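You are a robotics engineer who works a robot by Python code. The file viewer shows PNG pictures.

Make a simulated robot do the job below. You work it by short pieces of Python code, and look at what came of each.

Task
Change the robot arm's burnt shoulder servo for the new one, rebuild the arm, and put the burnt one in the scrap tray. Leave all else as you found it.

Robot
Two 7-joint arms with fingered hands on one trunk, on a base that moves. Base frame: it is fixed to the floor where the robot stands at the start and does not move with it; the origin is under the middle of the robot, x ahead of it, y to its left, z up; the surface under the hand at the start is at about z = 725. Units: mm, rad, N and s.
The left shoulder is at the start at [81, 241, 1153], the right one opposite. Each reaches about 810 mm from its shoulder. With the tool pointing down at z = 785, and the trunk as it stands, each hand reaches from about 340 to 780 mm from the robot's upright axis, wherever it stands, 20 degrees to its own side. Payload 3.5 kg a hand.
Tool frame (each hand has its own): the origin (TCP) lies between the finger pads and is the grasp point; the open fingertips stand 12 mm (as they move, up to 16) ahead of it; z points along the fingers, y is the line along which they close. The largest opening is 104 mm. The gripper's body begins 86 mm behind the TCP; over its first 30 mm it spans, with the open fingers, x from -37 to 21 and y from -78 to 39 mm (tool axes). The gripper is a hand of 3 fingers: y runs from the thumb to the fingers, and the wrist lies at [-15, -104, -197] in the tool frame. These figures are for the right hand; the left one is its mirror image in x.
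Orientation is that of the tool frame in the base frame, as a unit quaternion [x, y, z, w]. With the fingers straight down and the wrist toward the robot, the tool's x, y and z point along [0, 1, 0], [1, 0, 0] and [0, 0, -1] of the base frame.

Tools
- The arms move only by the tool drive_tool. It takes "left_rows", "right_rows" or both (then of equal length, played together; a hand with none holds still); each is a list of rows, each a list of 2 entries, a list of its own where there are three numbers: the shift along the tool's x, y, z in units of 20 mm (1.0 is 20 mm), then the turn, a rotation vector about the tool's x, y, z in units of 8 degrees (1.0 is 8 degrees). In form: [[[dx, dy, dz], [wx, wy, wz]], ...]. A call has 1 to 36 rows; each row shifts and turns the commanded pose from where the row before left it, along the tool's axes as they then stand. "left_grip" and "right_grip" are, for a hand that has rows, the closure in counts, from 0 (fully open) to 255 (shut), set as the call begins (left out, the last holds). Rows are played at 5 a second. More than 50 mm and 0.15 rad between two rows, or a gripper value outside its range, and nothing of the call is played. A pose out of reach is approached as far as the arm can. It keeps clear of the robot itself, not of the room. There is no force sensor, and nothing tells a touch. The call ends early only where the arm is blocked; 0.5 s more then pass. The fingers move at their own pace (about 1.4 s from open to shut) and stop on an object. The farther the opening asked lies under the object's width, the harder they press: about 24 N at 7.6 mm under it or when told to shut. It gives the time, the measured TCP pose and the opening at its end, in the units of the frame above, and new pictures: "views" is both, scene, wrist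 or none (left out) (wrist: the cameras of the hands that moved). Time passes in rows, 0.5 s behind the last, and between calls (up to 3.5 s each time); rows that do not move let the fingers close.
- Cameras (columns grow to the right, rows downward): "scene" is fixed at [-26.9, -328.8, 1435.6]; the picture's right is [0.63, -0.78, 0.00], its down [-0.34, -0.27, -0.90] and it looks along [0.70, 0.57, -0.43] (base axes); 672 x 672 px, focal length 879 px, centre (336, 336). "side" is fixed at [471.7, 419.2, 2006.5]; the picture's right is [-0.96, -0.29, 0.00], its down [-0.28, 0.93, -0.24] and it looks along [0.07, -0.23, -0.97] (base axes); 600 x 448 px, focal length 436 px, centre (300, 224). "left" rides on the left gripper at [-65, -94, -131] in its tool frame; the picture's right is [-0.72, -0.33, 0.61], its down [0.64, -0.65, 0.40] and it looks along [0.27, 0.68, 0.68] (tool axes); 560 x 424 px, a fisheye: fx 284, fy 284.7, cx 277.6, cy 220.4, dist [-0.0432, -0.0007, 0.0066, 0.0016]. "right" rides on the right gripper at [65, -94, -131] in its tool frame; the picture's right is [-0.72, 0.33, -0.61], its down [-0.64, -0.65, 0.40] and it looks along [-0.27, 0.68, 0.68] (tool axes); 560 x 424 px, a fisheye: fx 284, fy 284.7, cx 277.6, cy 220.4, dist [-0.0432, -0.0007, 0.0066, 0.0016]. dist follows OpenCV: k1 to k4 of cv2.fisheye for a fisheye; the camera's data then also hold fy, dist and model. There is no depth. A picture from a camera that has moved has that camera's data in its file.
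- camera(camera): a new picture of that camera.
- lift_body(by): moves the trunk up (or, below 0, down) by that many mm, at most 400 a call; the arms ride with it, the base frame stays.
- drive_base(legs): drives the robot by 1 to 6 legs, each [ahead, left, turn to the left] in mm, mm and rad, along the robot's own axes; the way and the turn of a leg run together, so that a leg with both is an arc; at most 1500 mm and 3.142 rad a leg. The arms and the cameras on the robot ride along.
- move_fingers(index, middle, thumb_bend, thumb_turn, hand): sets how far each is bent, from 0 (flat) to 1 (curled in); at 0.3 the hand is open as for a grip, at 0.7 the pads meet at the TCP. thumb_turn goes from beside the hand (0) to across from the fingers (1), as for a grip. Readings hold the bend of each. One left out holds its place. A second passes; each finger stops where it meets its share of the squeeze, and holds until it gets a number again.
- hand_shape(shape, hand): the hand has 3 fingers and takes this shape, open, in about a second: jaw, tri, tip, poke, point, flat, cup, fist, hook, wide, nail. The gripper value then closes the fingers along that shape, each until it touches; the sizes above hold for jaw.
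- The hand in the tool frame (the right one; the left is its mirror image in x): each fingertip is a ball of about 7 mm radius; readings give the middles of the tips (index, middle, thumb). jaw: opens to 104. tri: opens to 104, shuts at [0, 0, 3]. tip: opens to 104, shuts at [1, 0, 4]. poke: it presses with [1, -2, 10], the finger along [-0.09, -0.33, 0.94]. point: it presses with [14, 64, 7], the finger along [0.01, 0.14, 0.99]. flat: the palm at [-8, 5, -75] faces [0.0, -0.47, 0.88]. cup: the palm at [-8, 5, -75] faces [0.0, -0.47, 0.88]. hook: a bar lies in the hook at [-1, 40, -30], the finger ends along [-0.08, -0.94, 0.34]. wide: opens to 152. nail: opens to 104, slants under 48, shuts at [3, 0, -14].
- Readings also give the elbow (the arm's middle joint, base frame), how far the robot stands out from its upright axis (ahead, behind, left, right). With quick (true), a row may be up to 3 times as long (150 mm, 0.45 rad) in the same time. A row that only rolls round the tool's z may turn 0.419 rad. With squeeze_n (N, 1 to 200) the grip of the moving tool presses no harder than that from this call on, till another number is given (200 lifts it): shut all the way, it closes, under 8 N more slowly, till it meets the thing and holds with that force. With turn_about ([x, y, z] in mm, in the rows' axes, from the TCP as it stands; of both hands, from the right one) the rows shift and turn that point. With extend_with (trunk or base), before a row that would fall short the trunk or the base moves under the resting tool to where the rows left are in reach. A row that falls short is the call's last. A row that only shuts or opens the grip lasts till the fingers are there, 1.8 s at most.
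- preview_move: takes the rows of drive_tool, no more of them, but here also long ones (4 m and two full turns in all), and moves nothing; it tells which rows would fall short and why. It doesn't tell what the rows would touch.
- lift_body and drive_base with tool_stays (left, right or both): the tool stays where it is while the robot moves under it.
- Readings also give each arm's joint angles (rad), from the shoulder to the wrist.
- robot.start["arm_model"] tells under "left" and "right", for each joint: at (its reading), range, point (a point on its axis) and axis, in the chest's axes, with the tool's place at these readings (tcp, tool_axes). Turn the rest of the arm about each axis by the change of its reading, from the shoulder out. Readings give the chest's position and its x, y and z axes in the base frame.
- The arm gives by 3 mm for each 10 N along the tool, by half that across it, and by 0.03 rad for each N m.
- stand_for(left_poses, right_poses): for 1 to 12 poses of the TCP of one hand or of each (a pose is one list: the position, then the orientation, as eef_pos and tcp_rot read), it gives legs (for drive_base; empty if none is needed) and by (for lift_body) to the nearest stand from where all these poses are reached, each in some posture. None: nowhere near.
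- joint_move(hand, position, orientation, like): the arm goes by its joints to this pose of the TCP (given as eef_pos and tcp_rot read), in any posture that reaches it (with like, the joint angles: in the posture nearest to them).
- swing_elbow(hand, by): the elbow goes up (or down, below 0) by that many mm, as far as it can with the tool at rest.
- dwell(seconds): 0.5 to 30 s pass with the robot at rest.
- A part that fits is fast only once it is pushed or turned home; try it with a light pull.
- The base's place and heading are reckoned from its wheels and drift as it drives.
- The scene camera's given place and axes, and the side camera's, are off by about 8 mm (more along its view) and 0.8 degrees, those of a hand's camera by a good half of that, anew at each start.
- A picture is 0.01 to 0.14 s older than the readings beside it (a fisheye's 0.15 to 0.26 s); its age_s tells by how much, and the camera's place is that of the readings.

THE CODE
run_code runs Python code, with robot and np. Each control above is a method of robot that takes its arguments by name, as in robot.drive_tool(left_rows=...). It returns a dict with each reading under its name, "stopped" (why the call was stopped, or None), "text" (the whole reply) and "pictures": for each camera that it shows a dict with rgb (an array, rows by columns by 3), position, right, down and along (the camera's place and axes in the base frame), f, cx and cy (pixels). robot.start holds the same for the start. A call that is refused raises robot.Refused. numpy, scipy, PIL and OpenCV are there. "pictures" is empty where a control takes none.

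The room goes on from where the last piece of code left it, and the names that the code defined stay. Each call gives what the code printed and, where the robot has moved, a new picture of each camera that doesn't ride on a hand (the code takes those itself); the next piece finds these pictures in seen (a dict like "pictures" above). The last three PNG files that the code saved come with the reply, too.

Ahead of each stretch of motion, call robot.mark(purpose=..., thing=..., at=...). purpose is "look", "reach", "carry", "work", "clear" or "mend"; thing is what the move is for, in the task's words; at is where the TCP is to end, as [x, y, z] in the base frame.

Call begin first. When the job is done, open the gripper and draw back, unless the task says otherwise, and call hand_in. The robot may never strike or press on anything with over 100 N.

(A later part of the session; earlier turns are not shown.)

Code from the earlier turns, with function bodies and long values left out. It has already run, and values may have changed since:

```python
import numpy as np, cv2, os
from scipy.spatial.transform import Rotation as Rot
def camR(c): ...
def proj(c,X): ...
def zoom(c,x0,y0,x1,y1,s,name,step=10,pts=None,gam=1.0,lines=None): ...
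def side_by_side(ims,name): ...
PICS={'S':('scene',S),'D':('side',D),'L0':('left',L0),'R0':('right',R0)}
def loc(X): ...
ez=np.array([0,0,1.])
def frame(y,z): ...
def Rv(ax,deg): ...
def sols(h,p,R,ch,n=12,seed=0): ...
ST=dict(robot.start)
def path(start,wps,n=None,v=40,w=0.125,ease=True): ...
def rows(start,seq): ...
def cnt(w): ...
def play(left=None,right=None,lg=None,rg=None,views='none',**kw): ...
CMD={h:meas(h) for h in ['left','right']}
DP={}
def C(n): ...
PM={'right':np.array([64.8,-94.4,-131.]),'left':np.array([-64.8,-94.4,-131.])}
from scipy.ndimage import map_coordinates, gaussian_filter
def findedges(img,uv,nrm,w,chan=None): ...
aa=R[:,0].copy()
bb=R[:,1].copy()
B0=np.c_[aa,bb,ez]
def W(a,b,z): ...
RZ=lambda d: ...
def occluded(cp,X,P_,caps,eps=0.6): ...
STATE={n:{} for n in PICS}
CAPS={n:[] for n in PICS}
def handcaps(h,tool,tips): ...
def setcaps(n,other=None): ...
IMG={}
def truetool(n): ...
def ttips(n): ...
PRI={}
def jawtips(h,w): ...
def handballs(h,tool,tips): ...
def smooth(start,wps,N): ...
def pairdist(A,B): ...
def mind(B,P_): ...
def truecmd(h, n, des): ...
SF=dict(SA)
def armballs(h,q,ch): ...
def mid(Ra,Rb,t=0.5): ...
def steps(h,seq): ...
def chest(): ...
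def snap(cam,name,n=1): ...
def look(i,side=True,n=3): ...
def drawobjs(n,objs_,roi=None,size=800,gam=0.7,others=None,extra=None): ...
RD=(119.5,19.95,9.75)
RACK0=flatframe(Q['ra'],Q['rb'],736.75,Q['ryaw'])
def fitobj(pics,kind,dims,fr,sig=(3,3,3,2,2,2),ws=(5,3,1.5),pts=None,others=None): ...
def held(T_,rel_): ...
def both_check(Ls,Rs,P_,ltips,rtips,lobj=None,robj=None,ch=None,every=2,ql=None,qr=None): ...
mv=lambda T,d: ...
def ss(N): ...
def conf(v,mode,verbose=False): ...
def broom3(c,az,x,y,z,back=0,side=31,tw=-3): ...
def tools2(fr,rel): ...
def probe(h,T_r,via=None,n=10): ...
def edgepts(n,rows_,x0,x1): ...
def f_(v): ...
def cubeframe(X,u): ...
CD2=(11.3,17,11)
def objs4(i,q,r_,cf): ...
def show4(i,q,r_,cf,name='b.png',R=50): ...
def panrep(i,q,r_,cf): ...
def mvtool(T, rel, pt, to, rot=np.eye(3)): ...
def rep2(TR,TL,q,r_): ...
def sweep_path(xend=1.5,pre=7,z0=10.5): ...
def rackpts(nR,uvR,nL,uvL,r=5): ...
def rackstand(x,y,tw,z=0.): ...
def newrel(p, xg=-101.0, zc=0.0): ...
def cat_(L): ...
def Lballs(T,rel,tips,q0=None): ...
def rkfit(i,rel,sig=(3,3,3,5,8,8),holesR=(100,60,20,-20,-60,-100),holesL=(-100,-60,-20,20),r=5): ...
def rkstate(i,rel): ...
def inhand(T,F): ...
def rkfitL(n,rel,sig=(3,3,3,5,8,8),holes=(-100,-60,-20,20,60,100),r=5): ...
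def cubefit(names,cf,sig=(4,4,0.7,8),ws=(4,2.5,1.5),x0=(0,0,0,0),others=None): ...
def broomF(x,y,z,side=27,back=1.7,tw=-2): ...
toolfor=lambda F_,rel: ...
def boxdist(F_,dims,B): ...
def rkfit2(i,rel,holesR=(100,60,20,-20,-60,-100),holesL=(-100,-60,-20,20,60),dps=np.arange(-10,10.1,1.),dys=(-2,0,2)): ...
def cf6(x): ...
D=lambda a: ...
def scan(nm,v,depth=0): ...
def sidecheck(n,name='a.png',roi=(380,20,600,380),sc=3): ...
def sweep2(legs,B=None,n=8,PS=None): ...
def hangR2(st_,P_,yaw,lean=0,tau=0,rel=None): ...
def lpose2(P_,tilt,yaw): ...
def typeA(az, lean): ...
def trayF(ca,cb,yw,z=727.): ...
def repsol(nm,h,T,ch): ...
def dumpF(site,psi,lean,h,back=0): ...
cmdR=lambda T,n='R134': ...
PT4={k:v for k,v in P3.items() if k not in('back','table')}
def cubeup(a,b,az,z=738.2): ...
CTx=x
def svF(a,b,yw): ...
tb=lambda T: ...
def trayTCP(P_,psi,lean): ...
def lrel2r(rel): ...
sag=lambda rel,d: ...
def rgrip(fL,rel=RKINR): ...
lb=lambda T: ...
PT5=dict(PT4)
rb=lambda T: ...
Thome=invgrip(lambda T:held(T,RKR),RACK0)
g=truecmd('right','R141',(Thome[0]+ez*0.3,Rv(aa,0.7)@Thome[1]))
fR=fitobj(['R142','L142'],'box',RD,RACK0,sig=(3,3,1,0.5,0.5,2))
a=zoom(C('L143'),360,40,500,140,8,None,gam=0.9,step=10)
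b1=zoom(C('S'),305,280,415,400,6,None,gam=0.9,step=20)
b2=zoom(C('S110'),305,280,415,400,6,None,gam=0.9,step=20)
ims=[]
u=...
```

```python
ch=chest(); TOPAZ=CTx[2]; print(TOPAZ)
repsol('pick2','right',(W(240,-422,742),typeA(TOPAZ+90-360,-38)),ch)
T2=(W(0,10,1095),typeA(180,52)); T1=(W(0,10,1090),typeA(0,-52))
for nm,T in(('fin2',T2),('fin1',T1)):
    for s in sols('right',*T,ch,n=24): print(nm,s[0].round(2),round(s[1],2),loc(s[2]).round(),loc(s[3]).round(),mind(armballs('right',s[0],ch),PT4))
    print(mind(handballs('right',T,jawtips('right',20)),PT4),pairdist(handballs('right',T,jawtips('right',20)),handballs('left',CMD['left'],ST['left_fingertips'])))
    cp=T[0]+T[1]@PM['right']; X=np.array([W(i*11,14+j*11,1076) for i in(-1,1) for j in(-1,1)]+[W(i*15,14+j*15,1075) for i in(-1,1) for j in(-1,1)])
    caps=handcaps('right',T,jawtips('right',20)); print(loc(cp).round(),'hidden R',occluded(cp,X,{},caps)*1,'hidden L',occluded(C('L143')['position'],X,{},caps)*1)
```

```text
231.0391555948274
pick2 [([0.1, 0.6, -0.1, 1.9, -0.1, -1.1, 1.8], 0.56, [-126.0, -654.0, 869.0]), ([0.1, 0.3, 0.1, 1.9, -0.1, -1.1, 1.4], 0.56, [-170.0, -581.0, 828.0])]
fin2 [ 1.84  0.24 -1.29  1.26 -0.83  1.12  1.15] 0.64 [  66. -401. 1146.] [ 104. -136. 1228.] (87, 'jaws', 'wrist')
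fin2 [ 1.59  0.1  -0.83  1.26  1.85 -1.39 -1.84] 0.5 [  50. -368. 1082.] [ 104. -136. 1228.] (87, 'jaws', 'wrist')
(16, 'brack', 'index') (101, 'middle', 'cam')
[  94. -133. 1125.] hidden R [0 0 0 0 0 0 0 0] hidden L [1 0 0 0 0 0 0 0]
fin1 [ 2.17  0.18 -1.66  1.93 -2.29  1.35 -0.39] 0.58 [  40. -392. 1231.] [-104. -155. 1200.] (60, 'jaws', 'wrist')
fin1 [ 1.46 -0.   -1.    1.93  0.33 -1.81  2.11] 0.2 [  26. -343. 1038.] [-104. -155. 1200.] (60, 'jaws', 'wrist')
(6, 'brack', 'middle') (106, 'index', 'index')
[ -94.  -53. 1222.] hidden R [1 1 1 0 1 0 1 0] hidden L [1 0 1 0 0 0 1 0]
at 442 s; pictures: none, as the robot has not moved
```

```python
LAM=52; zc=np.array([-np.sin(np.radians(LAM)),-np.cos(np.radians(LAM)),0])
TINC=(np.array([7.1,6.3,1.0]),frame([0,0,1.],zc))   # tool in the cube's frame
print(((TINC[0]+np.array(jawtips('right',20))@TINC[1].T)).round(1))
CT=cubeup(CTx[0],CTx[1],CTx[2]); print(np.linalg.det(CT[1]))
GC=held(CT,TINC); print(loc(GC[0]).round(1),(B0.T@GC[1]).round(2).tolist())
PGC=mv(GC,-GC[1][:,2]*38); R0_=CMD['right']
PT4['rack']=('box',fR[0],B0@RZ(-2.5),np.array([20,119.5,9.75])); PT5.update(rack=PT4['rack'])
Rs=path(R0_,[mv(R0_,-R0_[1][:,2]*38),(W(185,-110,835),mid(R0_[1],PGC[1],0.25)),(W(195,-300,850),mid(R0_[1],PGC[1],0.7)),PGC],n=19)
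both_check([CMD['left']],Rs,PT4,ST['left_fingertips'],jawtips('right',62),None,None,every=1)
print(robot.preview_move(right_rows=rows(CMD['right'],Rs+[GC]))['text'].split('\n')[0][:300],steps('right',Rs))
```

```text
[[  7.6  -0.9  18. ]
 [ -2.8  12.5  18. ]
 [  4.7   4.5 -17. ]]
0.9999999999999998
[ 241.3 -422.2  745.3] [[0.5, 0.78, 0.39], [0.61, -0.63, 0.48], [0.62, 0.0, -0.79]]
0 L [-27. 120. 991.] [ 1.6  1.  -1.2  1.7  1.6 -1.1  0.4] e0 (79, 'wsock', 'index') | R [193.  -8. 750.] [ 1.3  0.1 -1.5  1.   0.4 -1.   2. ] e0 (7, 'rack', 'thumb') | pair (138, 'index', 'cam')
1 L [-27. 120. 991.] [ 1.6  1.  -1.1  1.7  1.6 -1.1  0.4] e0 (79, 'wsock', 'index') | R [193. -17. 770.] [ 1.3  0.1 -1.5  1.1  0.4 -1.1  1.9] e0 (18, 'rack', 'thumb') | pair (137, 'index', 'cam')
2 L [-27. 120. 991.] [ 1.6  1.  -1.1  1.7  1.6 -1.1  0.4] e0 (79, 'wsock', 'index') | R [191. -35. 791.] [ 1.3  0.2 -1.4  1.3  0.4 -1.2  1.9] e0 (34, 'rack', 'middle') | pair (143, 'index', 'cam')
3 L [-27. 120. 991.] [ 1.6  1.  -1.1  1.7  1.6 -1.1  0.4] e0 (79, 'wsock', 'index') | R [189. -59. 811.] [ 1.3  0.3 -1.3  1.4  0.3 -1.3  2. ] e0 (51, 'chF2', 'cam') | pair (157, 'index', 'cam')
4 L [-27. 120. 991.] [ 1.5  1.  -1.1  1.7  1.6 -1.2  0.4] e0 (79, 'wsock', 'index') | R [186. -85. 827.] [ 1.2  0.4 -1.3  1.6  0.3 -1.4  2. ] e0 (53, 'burnt', 'middle') | pair (177, 'index', 'cam')
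5 L [-27. 120. 991.] [ 1.5  1.  -1.1  1.7  1.6 -1.2  0.4] e0 (79, 'wsock', 'index') | R [ 185. -112.  835.] [ 1.2  0.4 -1.2  1.7  0.3 -1.4  2. ] e0 (47, 'burnt', 'middle') | pair (200, 'index', 'cam')
6 L [-27. 120. 991.] [ 1.5  1.  -1.1  1.7  1.6 -1.2  0.4] e0 (79, 'wsock', 'index') | R [ 185. -140.  839.] [ 1.1  0.5 -1.2  1.8  0.3 -1.5  2. ] e0 (51, 'burnt', 'middle') | pair (223, 'index', 'cam')
7 L [-27. 120. 991.] [ 1.5  1.  -1.   1.7  1.6 -1.2  0.4] e0 (79, 'wsock', 'index') | R [ 185. -169.  843.] [ 1.1  0.6 -1.1  1.9  0.2 -1.5  2. ] e0 (60, 'burnt', 'middle') | pair (249, 'index', 'cam')
8 L [-27. 120. 991.] [ 1.5  1.  -1.   1.7  1.6 -1.2  0.4] e0 (79, 'wsock', 'index') | R [ 185. -199.  846.] [ 1.   0.6 -1.   2.   0.2 -1.6  2. ] e0 (76, 'burnt', 'index') | pair (276, 'index', 'cam')
9 L [-27. 120. 991.] [ 1.5  1.  -1.   1.7  1.6 -1.2  0.4] e0 (79, 'wsock', 'index') | R [ 186. -229.  848.] [ 1.   0.7 -1.   2.1  0.2 -1.6  2.1] e0 (98, 'burnt', 'index') | pair (304, 'index', 'cam')
10 L [-27. 120. 991.] [ 1.5  1.  -1.   1.7  1.6 -1.2  0.4] e0 (79, 'wsock', 'index') | R [ 189. -259.  849.] [ 0.9  0.8 -0.9  2.1  0.2 -1.6  2.1] e0 (122, 'burnt', 'index') | pair (331, 'index', 'cam')
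11 L [-27. 120. 991.] [ 1.5  1.  -1.   1.7  1.6 -1.2  0.4] e0 (79, 'wsock', 'index') | R [ 193. -288.  850.] [ 0.8  0.8 -0.8  2.2  0.2 -1.6  2.1] e0 (118, 'cube', 'middle') | pair (357, 'index', 'cam')
12 L [-27. 120. 991.] [ 1.5  1.  -1.   1.7  1.6 -1.2  0.4] e0 (79, 'wsock', 'index') | R [ 198. -315.  849.] [ 0.7  0.9 -0.8  2.2  0.2 -1.6  2.1] e0 (99, 'cube', 'middle') | pair (371, 'upper', 'upper')
13 L [-27. 120. 991.] [ 1.5  1.  -1.   1.7  1.6 -1.2  0.4] e0 (79, 'wsock', 'index') | R [ 203. -341.  842.] [ 0.6  1.  -0.7  2.2  0.2 -1.5  2.1] e0 (80, 'cube', 'middle') | pair (371, 'upper', 'upper')
14 L [-27. 120. 991.] [ 1.5  1.  -1.   1.7  1.6 -1.2  0.4] e0 (79, 'wsock', 'index') | R [ 209. -366.  830.] [ 0.5  1.  -0.6  2.2  0.2 -1.4  2.2] e0 (62, 'cube', 'middle') | pair (371, 'upper', 'upper')
15 L [-27. 120. 991.] [ 1.5  1.  -1.   1.7  1.6 -1.2  0.4] e0 (79, 'wsock', 'index') | R [ 215. -392.  814.] [ 0.4  1.  -0.6  2.2  0.1 -1.4  2.2] e0 (45, 'cube', 'middle') | pair (371, 'upper', 'upper')
16 L [-27. 120. 991.] [ 1.5  1.  -1.   1.7  1.6 -1.2  0.4] e0 (79, 'wsock', 'index') | R [ 221. -416.  796.] [ 0.3  1.1 -0.5  2.1  0.1 -1.3  2.2] e0 (28, 'cube', 'middle') | pair (371, 'upper', 'upper')
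17 L [-27. 120. 991.] [ 1.5  1.  -1.   1.7  1.6 -1.2  0.4] e0 (79, 'wsock', 'index') | R [ 225. -434.  780.] [ 0.2  1.1 -0.4  2.1  0.1 -1.2  2.3] e0 (25, 'cube', 'middle') | pair (371, 'upper', 'upper')
18 L [-27. 120. 991.] [ 1.5  1.  -1.   1.7  1.6 -1.2  0.4] e0 (79, 'wsock', 'index') | R [ 227. -440.  775.] [ 0.2  1.  -0.4  2.1  0.  -1.2  2.2] e0 (27, 'cube', 'thumb') | pair (371, 'upper', 'upper')
every row is in reach (np.float64(31.5), np.float64(0.046))
at 442 s; pictures: scene, side
```

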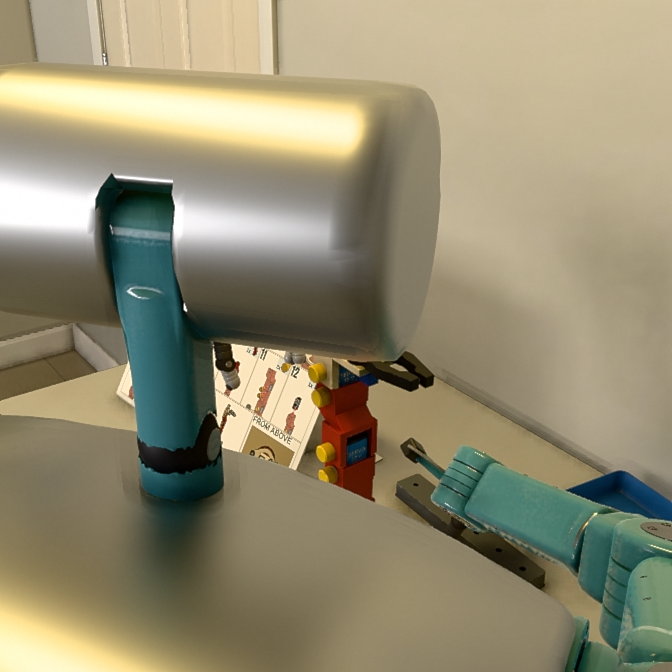

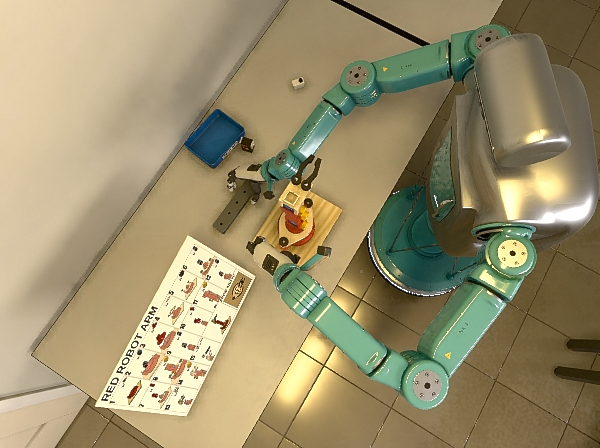

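```python
robot.mark(purpose='reach',thing='camera cube',at=list(map(float,GC[0])))
r=play(right=Rs)
c=snap('right','R144',6); STATE['R144']=dict(SF); PRI['R144']=np.r_[camR(c).T@(c['toolr'][0]-c['tool'][0])*0.5,0,0,0]; DP['R144']=PRI['R144'].copy(); setcaps('R144',[])
drawobjs('R144',[('box',CD2,CT)],size=900).save('a.png')
```

```text
t 446.1 stopped None
right loc [ 225.94 -439.86  774.9 ] err(loc) [-0.68  0.55 -0.34] rot err deg [-0.02  0.09 -0.1 ] w 62.1 tips [[6.5, 38.6, 3.5], [-10.7, 38.5, 4.3], [0.8, -39.0, 3.3]] q [1.143, 1.316, -1.588, 2.1, 0.098, -1.171, 2.749] el [   0. -723. 1053.]
at 446 s; pictures: scene, side, a.png
```

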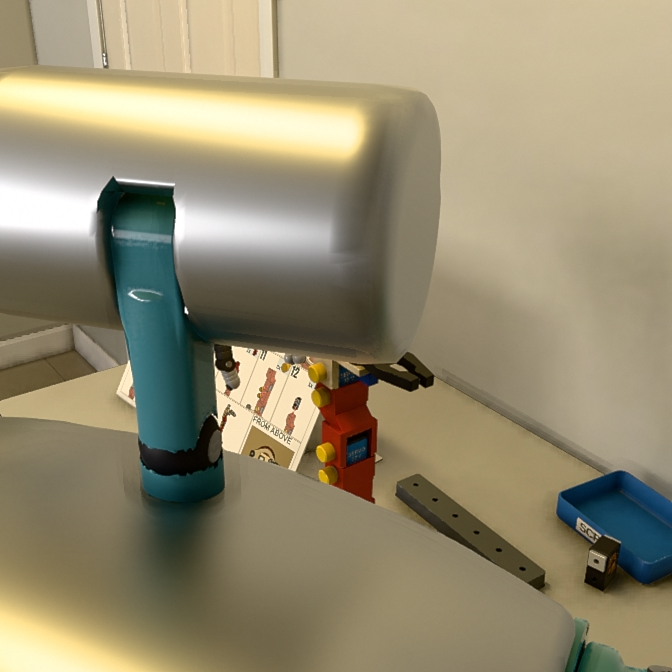

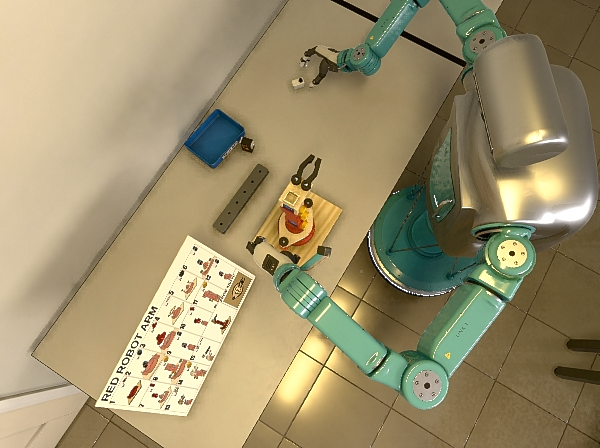

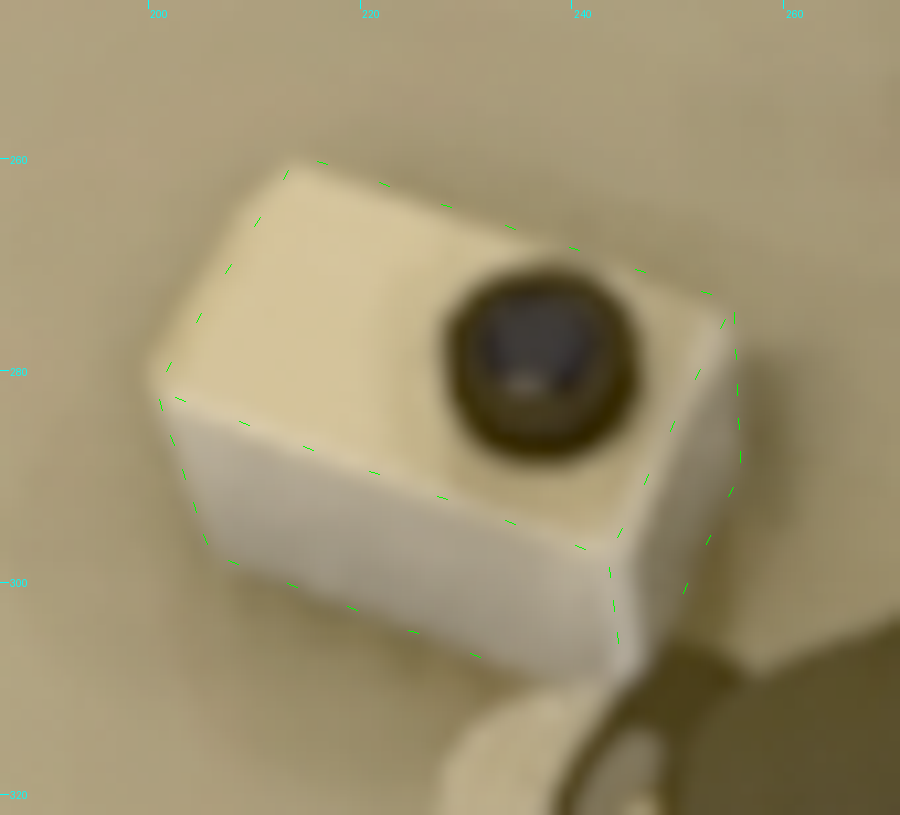

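```python
def boxE(h,c=(0,0,0)):
    h=np.array(h,float); E=[]
    for ax in range(3):
        j,k=(ax+1)%3,(ax+2)%3
        for s1 in(-1,1):
            for s2 in(-1,1):
                u=np.zeros(3); u[j]=s1*h[j]; u[k]=s2*h[k]; v=np.zeros(3); v[ax]=h[ax]; E.append([u-v+c,u+v+c])
    return np.array(E)
toW=lambda F_,E:F_[0]+E@F_[1].T
def wiresamples(n,cam,E,PR,step=1.6,trim=1.8,caps=None):
    I=[];Tt=[]
    for i,(p,q) in enumerate(E):
        L=np.linalg.norm(q-p); m=max(2,int((L-2*trim)/step))
        if L>2*trim+0.5: I+=[i]*m; Tt+=list(np.linspace(trim/L,1-trim/L,m))
    I=np.array(I);Tt=np.array(Tt); d=E[I,1]-E[I,0]; X=E[I,0]+Tt[:,None]*d; uv=proj(cam,X); t=proj(cam,X+0.01*d)-uv; t/=np.linalg.norm(t,axis=1)[:,None]+1e-9; H,W_=cam['rgb'].shape[:2]
    ok=(uv[:,0]>4)&(uv[:,0]<W_-4)&(uv[:,1]>4)&(uv[:,1]<H-4)&((X-cam['position'])@cam['along']>0)&~occluded(cam['position'],X,PR,CAPS[n] if caps is None else caps)
    return I[ok],Tt[ok],uv[ok],np.c_[-t[:,1],t[:,0]][ok]
def fitwire(names,model,x0,sig,shift=0.5,ws=(3,2,1.2),pts=None,esig=0.5,camfn=None,quiet=False):
    # model(x,n) -> (edges, prims, named points)
    x0=np.array(x0,float); sig=np.array(sig,float); nx=len(x0); y=np.zeros(nx+2*len(names)); BC={n:C(n) for n in names}; sh=lambda n:(shift[n] if isinstance(shift,dict) else shift)
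    cf=lambda n,x:camfn(n,x,BC[n]) if camfn else BC[n]
    off_=lambda y,n:y[nx+2*names.index(n):nx+2*names.index(n)+2]*sh(n)
    for w in ws:
        x=x0+y[:nx]*sig; OB={}
        for n in names:
            if w is None: continue
            if n not in IMG: IMG[n]=gaussian_filter(PICS[n][1]['rgb'].astype(float),(0.5,0.5,0))
            E,PR,_=model(x,n); I,Tt,uv,N=wiresamples(n,cf(n,x),E,PR)
            if len(I)==0: continue
            uv=uv+off_(y,n); o,s=findedges(IMG[n],uv,N,w); wt=np.clip((s-2.5)/7,0,1)*(np.abs(o)<w); ok=wt>0; OB[n]=(I[ok],Tt[ok],(uv+N*o[:,None])[ok],N[ok],wt[ok])
        def f(y):
            x=x0+y[:nx]*sig; r=[y]
            for n in names:
                E,_,PT_=model(x,n); cam=cf(n,x)
                if n in OB: I,Tt,tg,N,wt=OB[n]; r.append(((proj(cam,E[I,0]+Tt[:,None]*(E[I,1]-E[I,0]))+off_(y,n)-tg)*N).sum(1)*wt/esig)
                for m,k,uv,s in pts or []:
                    if m==n: r.append((proj(cam,PT_[k])[0]+off_(y,n)-uv)/s)
            return np.concatenate(r)
        for it in range(2 if w else 5):
            r0=f(y); J=np.array([(f(y+1e-3*e)-r0)/1e-3 for e in np.eye(len(y))]).T; dy=np.zeros(len(y))
            for k in range(6):
                rr_=r0+J@dy; wt=1/(1+(rr_/1.2)**2) if w else np.ones(len(r0)); wt[:len(y)]=1; H=J.T@(J*wt[:,None]); dy=-np.linalg.solve(H,J.T@(wt*r0))
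            y=y+dy
    x=x0+y[:nx]*sig; fitwire.cov=np.linalg.inv(H)[:nx,:nx]*np.outer(sig,sig); fitwire.off={n:off_(y,n) for n in names}; fitwire.cams={n:cf(n,x) for n in names}
    if not quiet: print('fit',x.round(2),'\n sd',np.sqrt(np.diag(fitwire.cov)).round(2),'n',len(r0)-len(y),'med %.2f'%(np.median(np.abs(rr_[len(y):]))*esig),{n:o.round(1).tolist() for n,o in fitwire.off.items()})
    return x
def drawwire(n,model,x,roi=None,size=800,gam=0.85,pad=8,centre=None,R=None):
    cam=fitwire.cams.get(n,None) or C(n); E,PR,_=model(x,n); I,Tt,uv,N=wiresamples(n,cam,E,PR); uv=uv+fitwire.off.get(n,0); T_=np.c_[-N[:,1],N[:,0]]*0.35
    if centre is not None: u=proj(cam,centre)[0]; roi=(u[0]-R,u[1]-R,u[0]+R,u[1]+R)
    if roi is None: roi=np.r_[np.floor(uv.min(0)-pad),np.ceil(uv.max(0)+pad)]
    roi=[int(v) for v in roi]
    return zoom(cam,*roi,size/max(roi[2]-roi[0],roi[3]-roi[1]),None,gam=gam,step=10,lines=[[a-t,a+t] for a,t in zip(uv,T_)])
def mcube(x,n):
    F_=cubeup(x[0],x[1],x[2],x[3]+x[4]); h=(x[4],x[5],x[6]); return toW(F_,boxE(h)),{'c':('box',F_[0],F_[1],np.array(h)),'lens':('cyl',F_[0]+F_[1]@[h[0]+2,h[1]-8.5,0],F_[1][:,[1,2,0]],np.array([7,7,2.6]))},{}
xc=fitwire(['R144','R135'],mcube,[*CTx[:3],727,11.2,17.3,11.2],[3,3,3,0.7,0.6,1,0.6],shift=1.0)
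side_by_side([drawwire(n,mcube,xc) for n in('R144','R135')],'a.png')
def sockF(x): return W(x[0],x[1],x[2]),B0@Rot.from_rotvec(np.radians(x[3:6])).as_matrix()
def sockparts(F_,o,i,h,A=24.,Bp=16.,Bm=-58.,tp=5.):
    sq=lambda r,z:[[[-r,-r,z],[r,-r,z]],[[r,-r,z],[r,r,z]],[[r,r,z],[-r,r,z]],[[-r,r,z],[-r,-r,z]]]
    E=sq(o,0)+sq(i,0)+sq(o,-h)+[[[s*r,t*r,0],[s*r,t*r,-h]] for r in(o,i) for s in(-1,1) for t in(-1,1)]
    E+=[[[-A,Bp,-h],[A,Bp,-h]],[[-A,Bp,-h],[-A,Bm,-h]],[[A,Bp,-h],[A,Bm,-h]],[[-A,Bm,-h],[A,Bm,-h]],[[-A,Bp,-h],[-A,Bp,-h-24]],[[A,Bp,-h],[A,Bp,-h-30]],[[-A,Bm,-h-tp],[-A,-20,-h-tp]],[[A,Bm,-h-tp],[A,-20,-h-tp]],[[-A,Bm,-h-tp],[A,Bm,-h-tp]]]
    bx=lambda c,hh:('box',F_[0]+F_[1]@np.array(c,float),F_[1],np.array(hh,float)); w=(o-i)/2; m=(o+i)/2
    PR={'w1':bx((m,0,-h/2),(w,o,h/2)),'w2':bx((-m,0,-h/2),(w,o,h/2)),'w3':bx((0,m,-h/2),(o,w,h/2)),'w4':bx((0,-m,-h/2),(o,w,h/2)),'pl':bx((0,(Bp+Bm)/2,-h-tp/2),(A,(Bp-Bm)/2,tp/2)),'body':bx((0,0,-h-20),(A,Bp,20)),
        'j1':('cyl',F_[0]+F_[1]@[15,-42,-h+6],F_[1],np.array([13,13,7.5])),'j2':('cyl',F_[0]+F_[1]@[-15,-42,-h+6],F_[1],np.array([13,13,7.5])),'j':bx((0,-80,-h+6),(26,38,7))}
    return toW(F_,np.array(E,float)),PR,{'o%d%d'%(s,t):F_[0]+F_[1]@[s*o,t*o,0] for s in(-1,1) for t in(-1,1)}
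msock=lambda x,n:sockparts(sockF(x),*x[6:])
for n in('S110',):
    if n not in CAPS: CAPS[n]=[]
pts=[('L143','o-11',np.array([406.5,93.]),1),('L143','o11',np.array([374.5,72.5]),1),('L143','o1-1',np.array([416,61.5]),1),('L143','o-1-1',np.array([450.5,82.5]),1),
     ('S110','o-11',np.array([322.3,327.]),1),('S110','o11',np.array([344.5,319.5]),1),('S110','o1-1',np.array([363,331.]),1),('S110','o-1-1',np.array([340,338.5]),1)]
xs=fitwire(['L143','S110'],msock,[-2,15,1074,0,0,0,14.8,11.4,11.5,24,16,-58,5],[5,5,5,2,2,2,1.5,1.5,1.5,1.5,1.5,3,1],shift={'L143':1,'S110':2},ws=(None,3,2,1.2),pts=pts)
side_by_side([drawwire(n,msock,xs) for n in('L143','S110')],'b.png')
```

```text
fit [ 243.33 -416.59  231.48  727.12   10.7    16.63   10.79] 
 sd [0.86 0.57 0.34 0.66 0.1  0.1  0.08] n 197 med 0.28 {'R144': [-0.2, -1.0], 'R135': [-1.1, -0.1]}
fit [   1.09   14.55 1068.37    0.37   -0.09    0.44   14.76   10.84   11.97   23.37   16.91  -56.94    8.92] 
 sd [0.48 0.52 0.41 0.18 0.18 0.18 0.06 0.08 0.07 0.1  0.1  0.57 0.13] n 469 med 0.21 {'L143': [0.2, 0.1], 'S110': [0.8, -0.7]}
at 446 s; pictures: a.png, b.png
```

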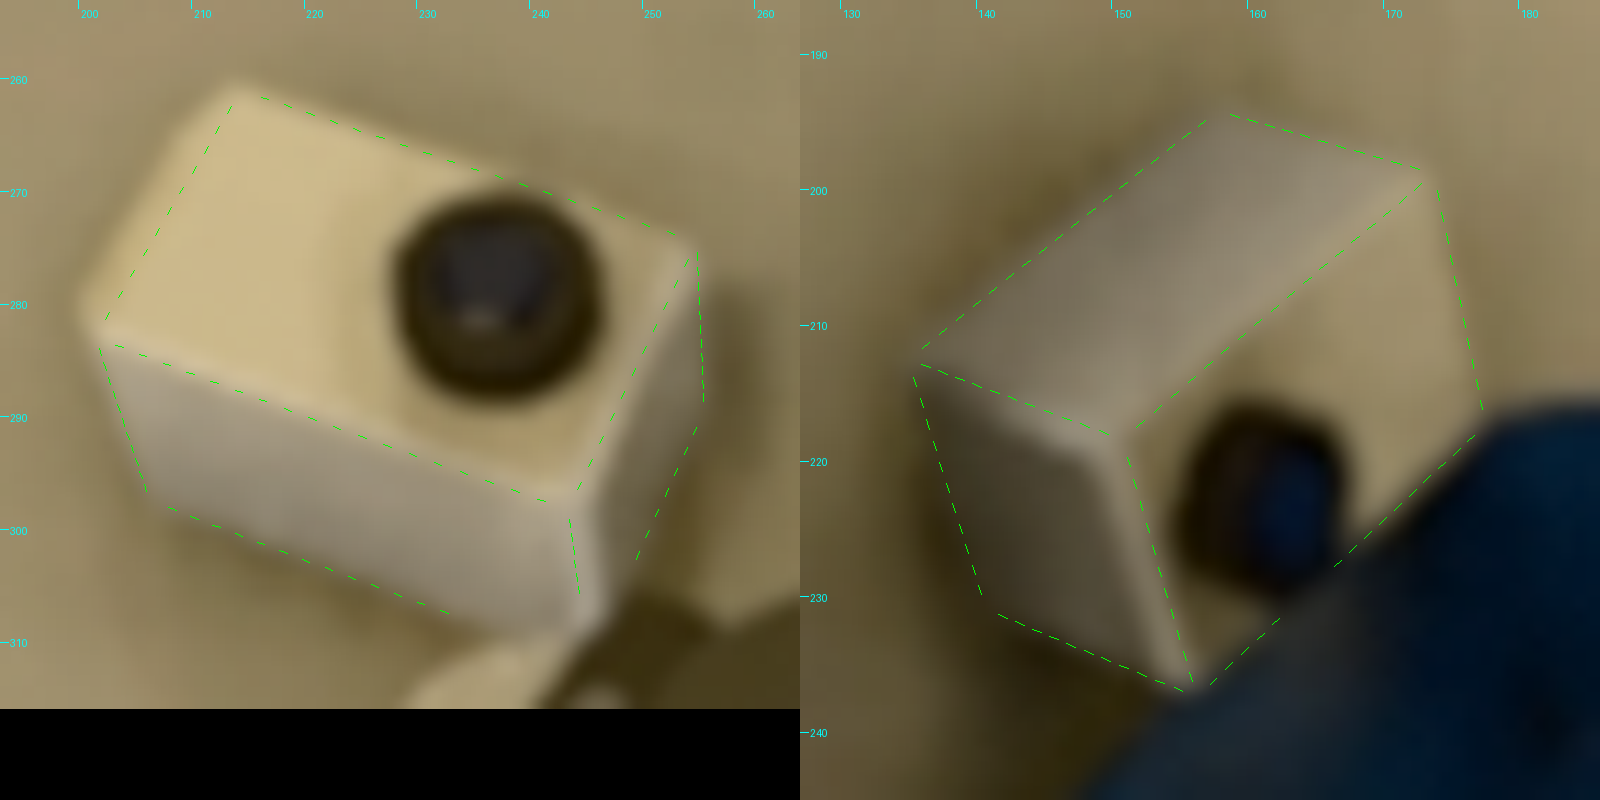

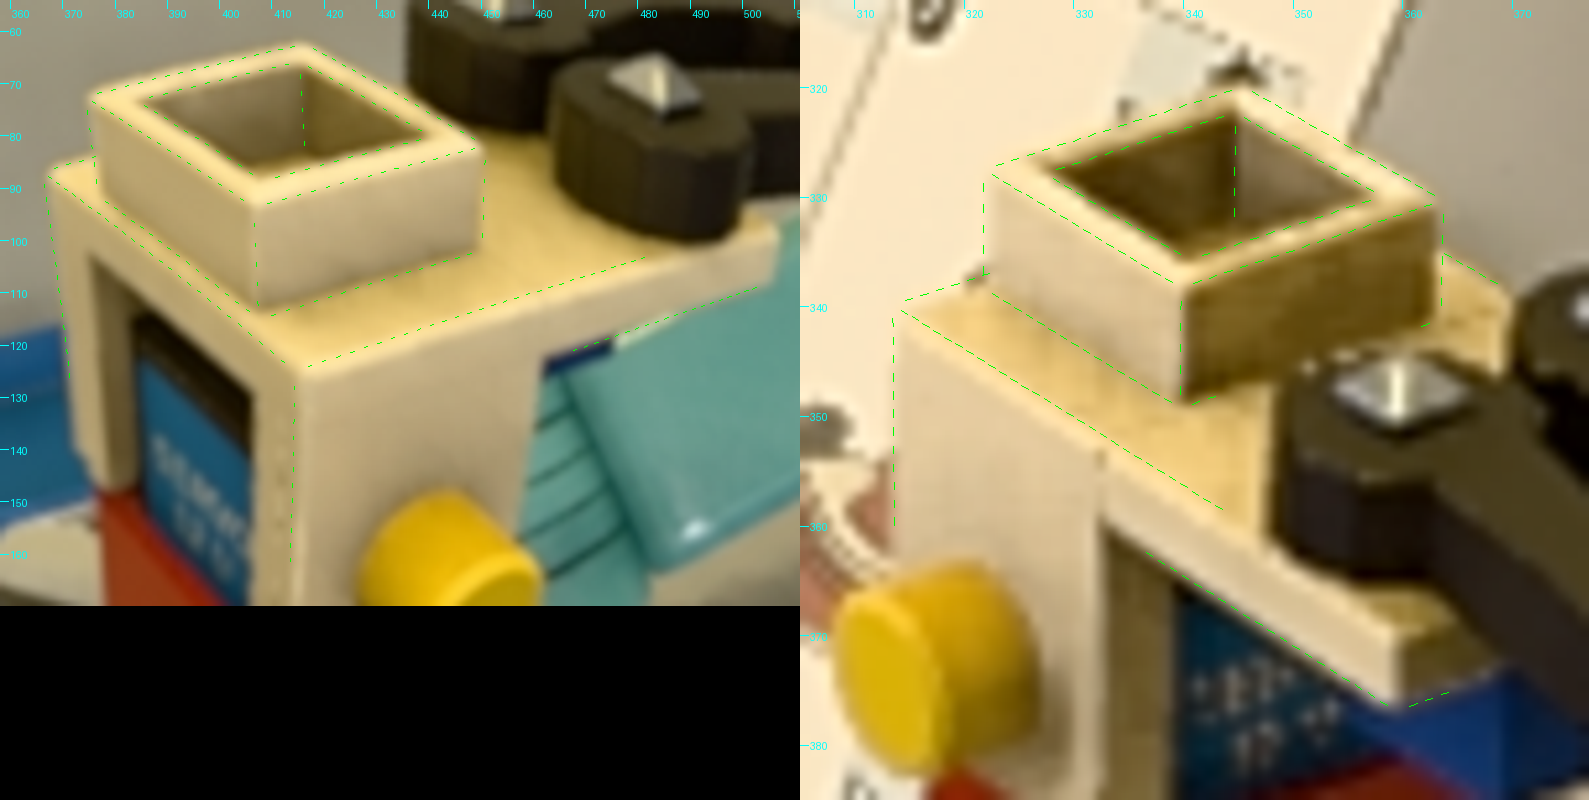

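```python
CH_=(10.85,16.8,10.85)
xc2=fitwire(['R144'],lambda x,n:mcube([*x,*CH_],n),[*xc[:3],727.1],[2,2,2,0.4],shift=0.01)
CT=cubeup(*xc2[:3],738.1)
TINC=(np.array([7.4,6.3,0.8]),frame([0,0,1.],zc)); GC=held(CT,TINC); g=truecmd('right','R144',GC); print(loc(GC[0]))
Rs=smooth(CMD['right'],[g],6)
r=play(right=Rs,rg=cnt(38))
def rshot(n,k=4):
    c=snap('right',n,k); STATE[n]=dict(SF); IMG.pop(n,None); PRI[n]=np.r_[camR(c).T@(c['toolr'][0]-c['tool'][0])*0.5,0,0,0]; DP[n]=PRI[n].copy(); setcaps(n,[])
rshot('R145')
xc3=fitwire(['R145'],lambda x,n:mcube([*x,*CH_],n),xc2,[2,2,2,0.4],shift=0.01); CT=cubeup(*xc3[:3],738.1)
print('tips in cube',((ttips('R145')-CT[0])@CT[1]).round(1).tolist())
drawwire('R145',lambda x,n:mcube([*x,*CH_],n),xc3,pad=30).save('a.png')
```

```text
fit [ 244.17 -416.62  231.09  727.06] 
 sd [0.21 0.07 0.43 0.33] n 91 med 0.36 {'R144': [-0.0, -0.0]}
[ 240.83 -422.03  745.5 ]
t 447.7 stopped None
right loc [ 241.21 -422.22  746.  ] err(loc) [-0.92 -0.25  0.73] rot err deg [-0.02  0.11 -0.13] w 35.9 tips [[6.2, 26.1, 3.7], [-10.7, 25.9, 3.9], [-0.1, -26.5, 2.5]] q [1.148, 1.197, -1.63, 1.957, 0.073, -1.143, 2.784] el [  18. -696. 1033.]
fit [ 243.9  -416.97  230.97  727.1 ] 
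 sd [0.29 0.09 0.46 0.35] n 52 med 0.22 {'R145': [0.0, -0.0]}
tips in cube [[8.5, -0.9, 27.2], [-2.0, 12.3, 27.1], [5.5, 5.0, -25.3]]
at 448 s; pictures: scene, side, a.png
```

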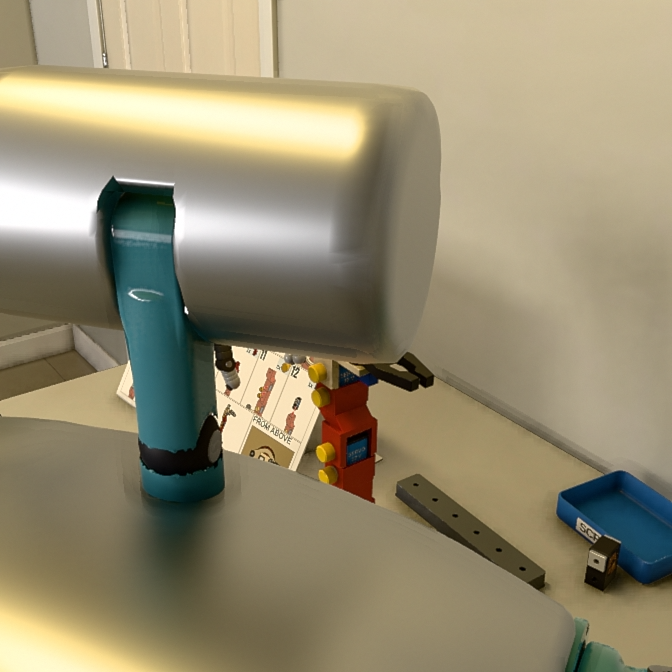

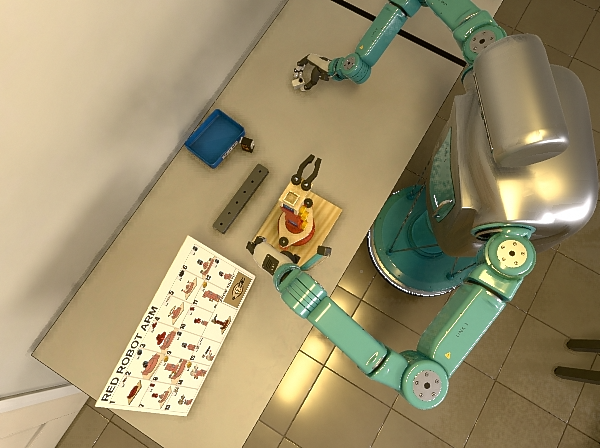

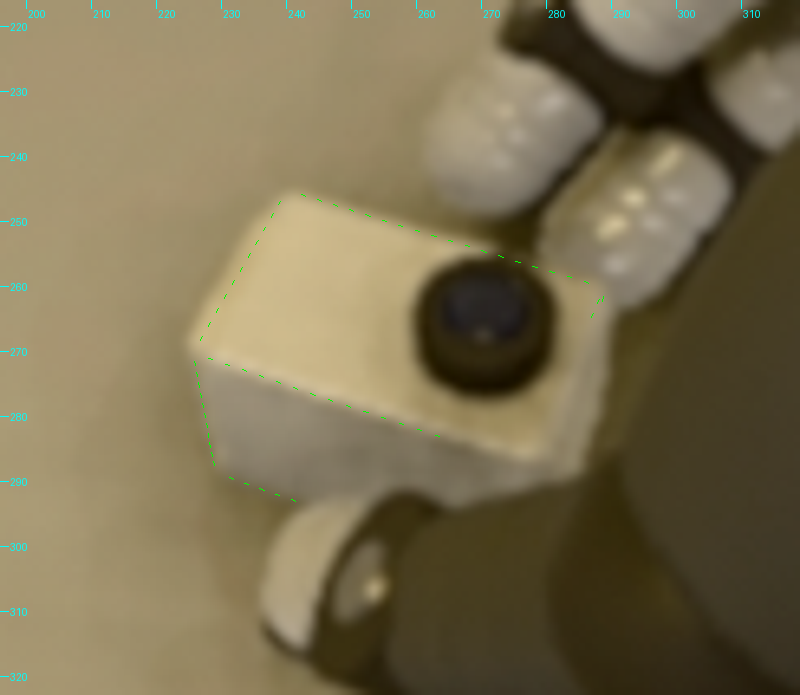

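```python
g=mv(CMD['right'],-ez*1.3+CT[1][:,1]*0.3)
r=play(right=[g,g,g],rg=cnt(9),squeeze_n=8)
rshot('R146')
def relcube(x,base=None):
    b=base or CIN0; D=Rot.from_rotvec(np.radians(x[3:6])).as_matrix(); return b[0]+b[1]@x[:3],b[1]@D
def cubeparts(F_,h=None):
    h=h or CH_; return toW(F_,boxE(h)),{'c':('box',F_[0],F_[1],np.array(h)),'lens':('cyl',F_[0]+F_[1]@[h[0]+2,h[1]-8.5,0],F_[1][:,[1,2,0]],np.array([7.2,7.2,2.8]))},{}
CIN0=inhand(truetool('R146'),CT)
m1=lambda x,n:cubeparts(held(truetool(n),relcube(x)))
TT={}
def tt(n):
    if n not in TT: TT[n]=truetool(n)
    return TT[n]
m1=lambda x,n:cubeparts(held(tt(n),relcube(x)))
x1=fitwire(['R146'],m1,np.zeros(6),[0.7,1,1.5,3,2,2],shift=0.01); CIN=relcube(x1)
print('tips in cube',((np.array(ST['right_fingertips'])-CIN[0])@CIN[1]).round(1).tolist())
drawwire('R146',m1,x1,pad=30).save('a.png')
```

```text
t 448.8 stopped None
right loc [ 240.87 -421.69  744.3 ] err(loc) [-1.07  0.51  0.33] rot err deg [-0.02  0.11 -0.13] w 20.5 tips [[5.5, 14.9, 4.3], [-11.2, 17.2, 3.0], [0.4, -16.8, 1.6]] q [1.147, 1.196, -1.63, 1.953, 0.07, -1.141, 2.787] el [  17. -695. 1032.]
fit [-0.37 -1.32 -1.4  -1.7   0.78 -3.82] 
 sd [0.53 0.25 0.37 0.77 0.48 0.97] n 50 med 0.26 {'R146': [-0.0, 0.0]}
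tips in cube [[6.2, -0.8, 16.8], [-4.0, 12.5, 19.4], [5.1, 5.9, -14.7]]
at 449 s; pictures: scene, side, a.png
```

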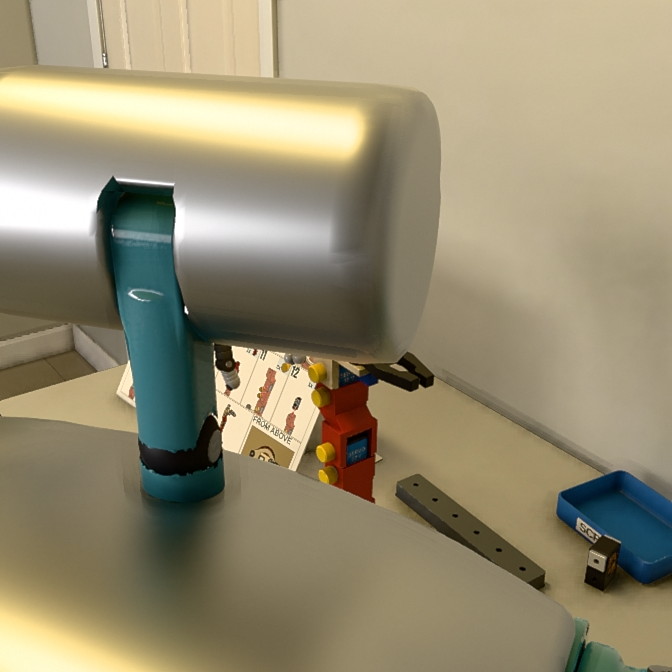

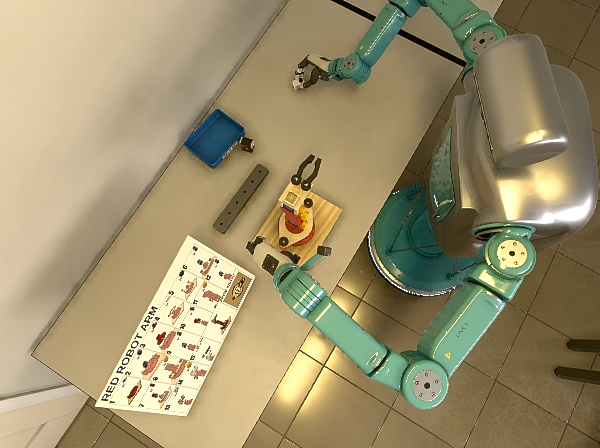

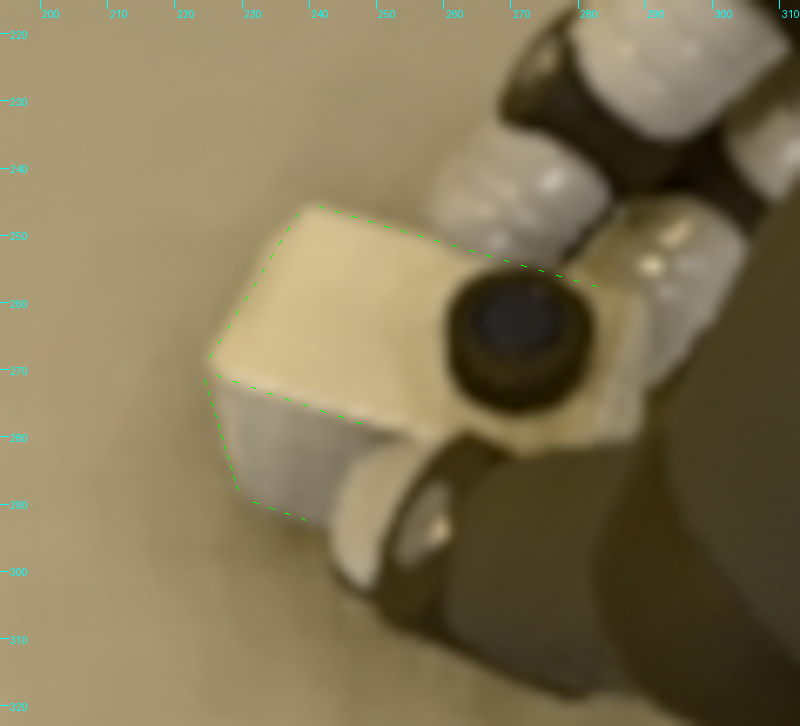

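```python
robot.mark(purpose='carry',thing='camera cube: to the socket on top of the arm',at=list(map(float,W(1,8,1086))))
g=CMD['right']
r=play(right=[mv(g,ez*d) for d in(1.5,4,9,15,19,20)])
rshot('R147',6); CIN0=CIN
x1=fitwire(['R147'],m1,np.zeros(6),[1,1,1.5,3,3,3],shift=0.01); CIN=relcube(x1)
print('tips in cube',((np.array(ST['right_fingertips'])-CIN[0])@CIN[1]).round(1).tolist(),ST['right_bend'])
print((CIN[1].T).round(3), TINC[1].round(3))
drawwire('R147',m1,x1,pad=30).save('a.png')
```

```text
t 450.2 stopped None
right loc [ 241.14 -421.52  765.9 ] err(loc) [-0.8   0.68  1.93] rot err deg [-0.02  0.11 -0.13] w 19.2 tips [[5.5, 14.9, 4.3], [-11.2, 17.2, 3.0], [-0.4, -17.5, 3.0]] q [1.173, 1.229, -1.606, 2.007, 0.115, -1.166, 2.744] el [  15. -701. 1044.]
fit [-0.24 -0.21 -0.06 -0.36  0.46 -1.86] 
 sd [0.6  0.33 0.4  0.76 0.45 1.05] n 53 med 0.25 {'R147': [-0.0, 0.0]}
tips in cube [[6.3, -0.4, 16.9], [-4.3, 12.4, 19.5], [3.7, 6.0, -15.3]] [0.64, 0.63, 0.63, 1.0]
[[ 0.69 -0.02 -0.72]
 [-0.72 -0.04 -0.69]
 [-0.02  1.   -0.04]] [[ 0.62  0.   -0.79]
 [-0.79  0.   -0.62]
 [ 0.    1.    0.  ]]
at 450 s; pictures: scene, side, a.png
```

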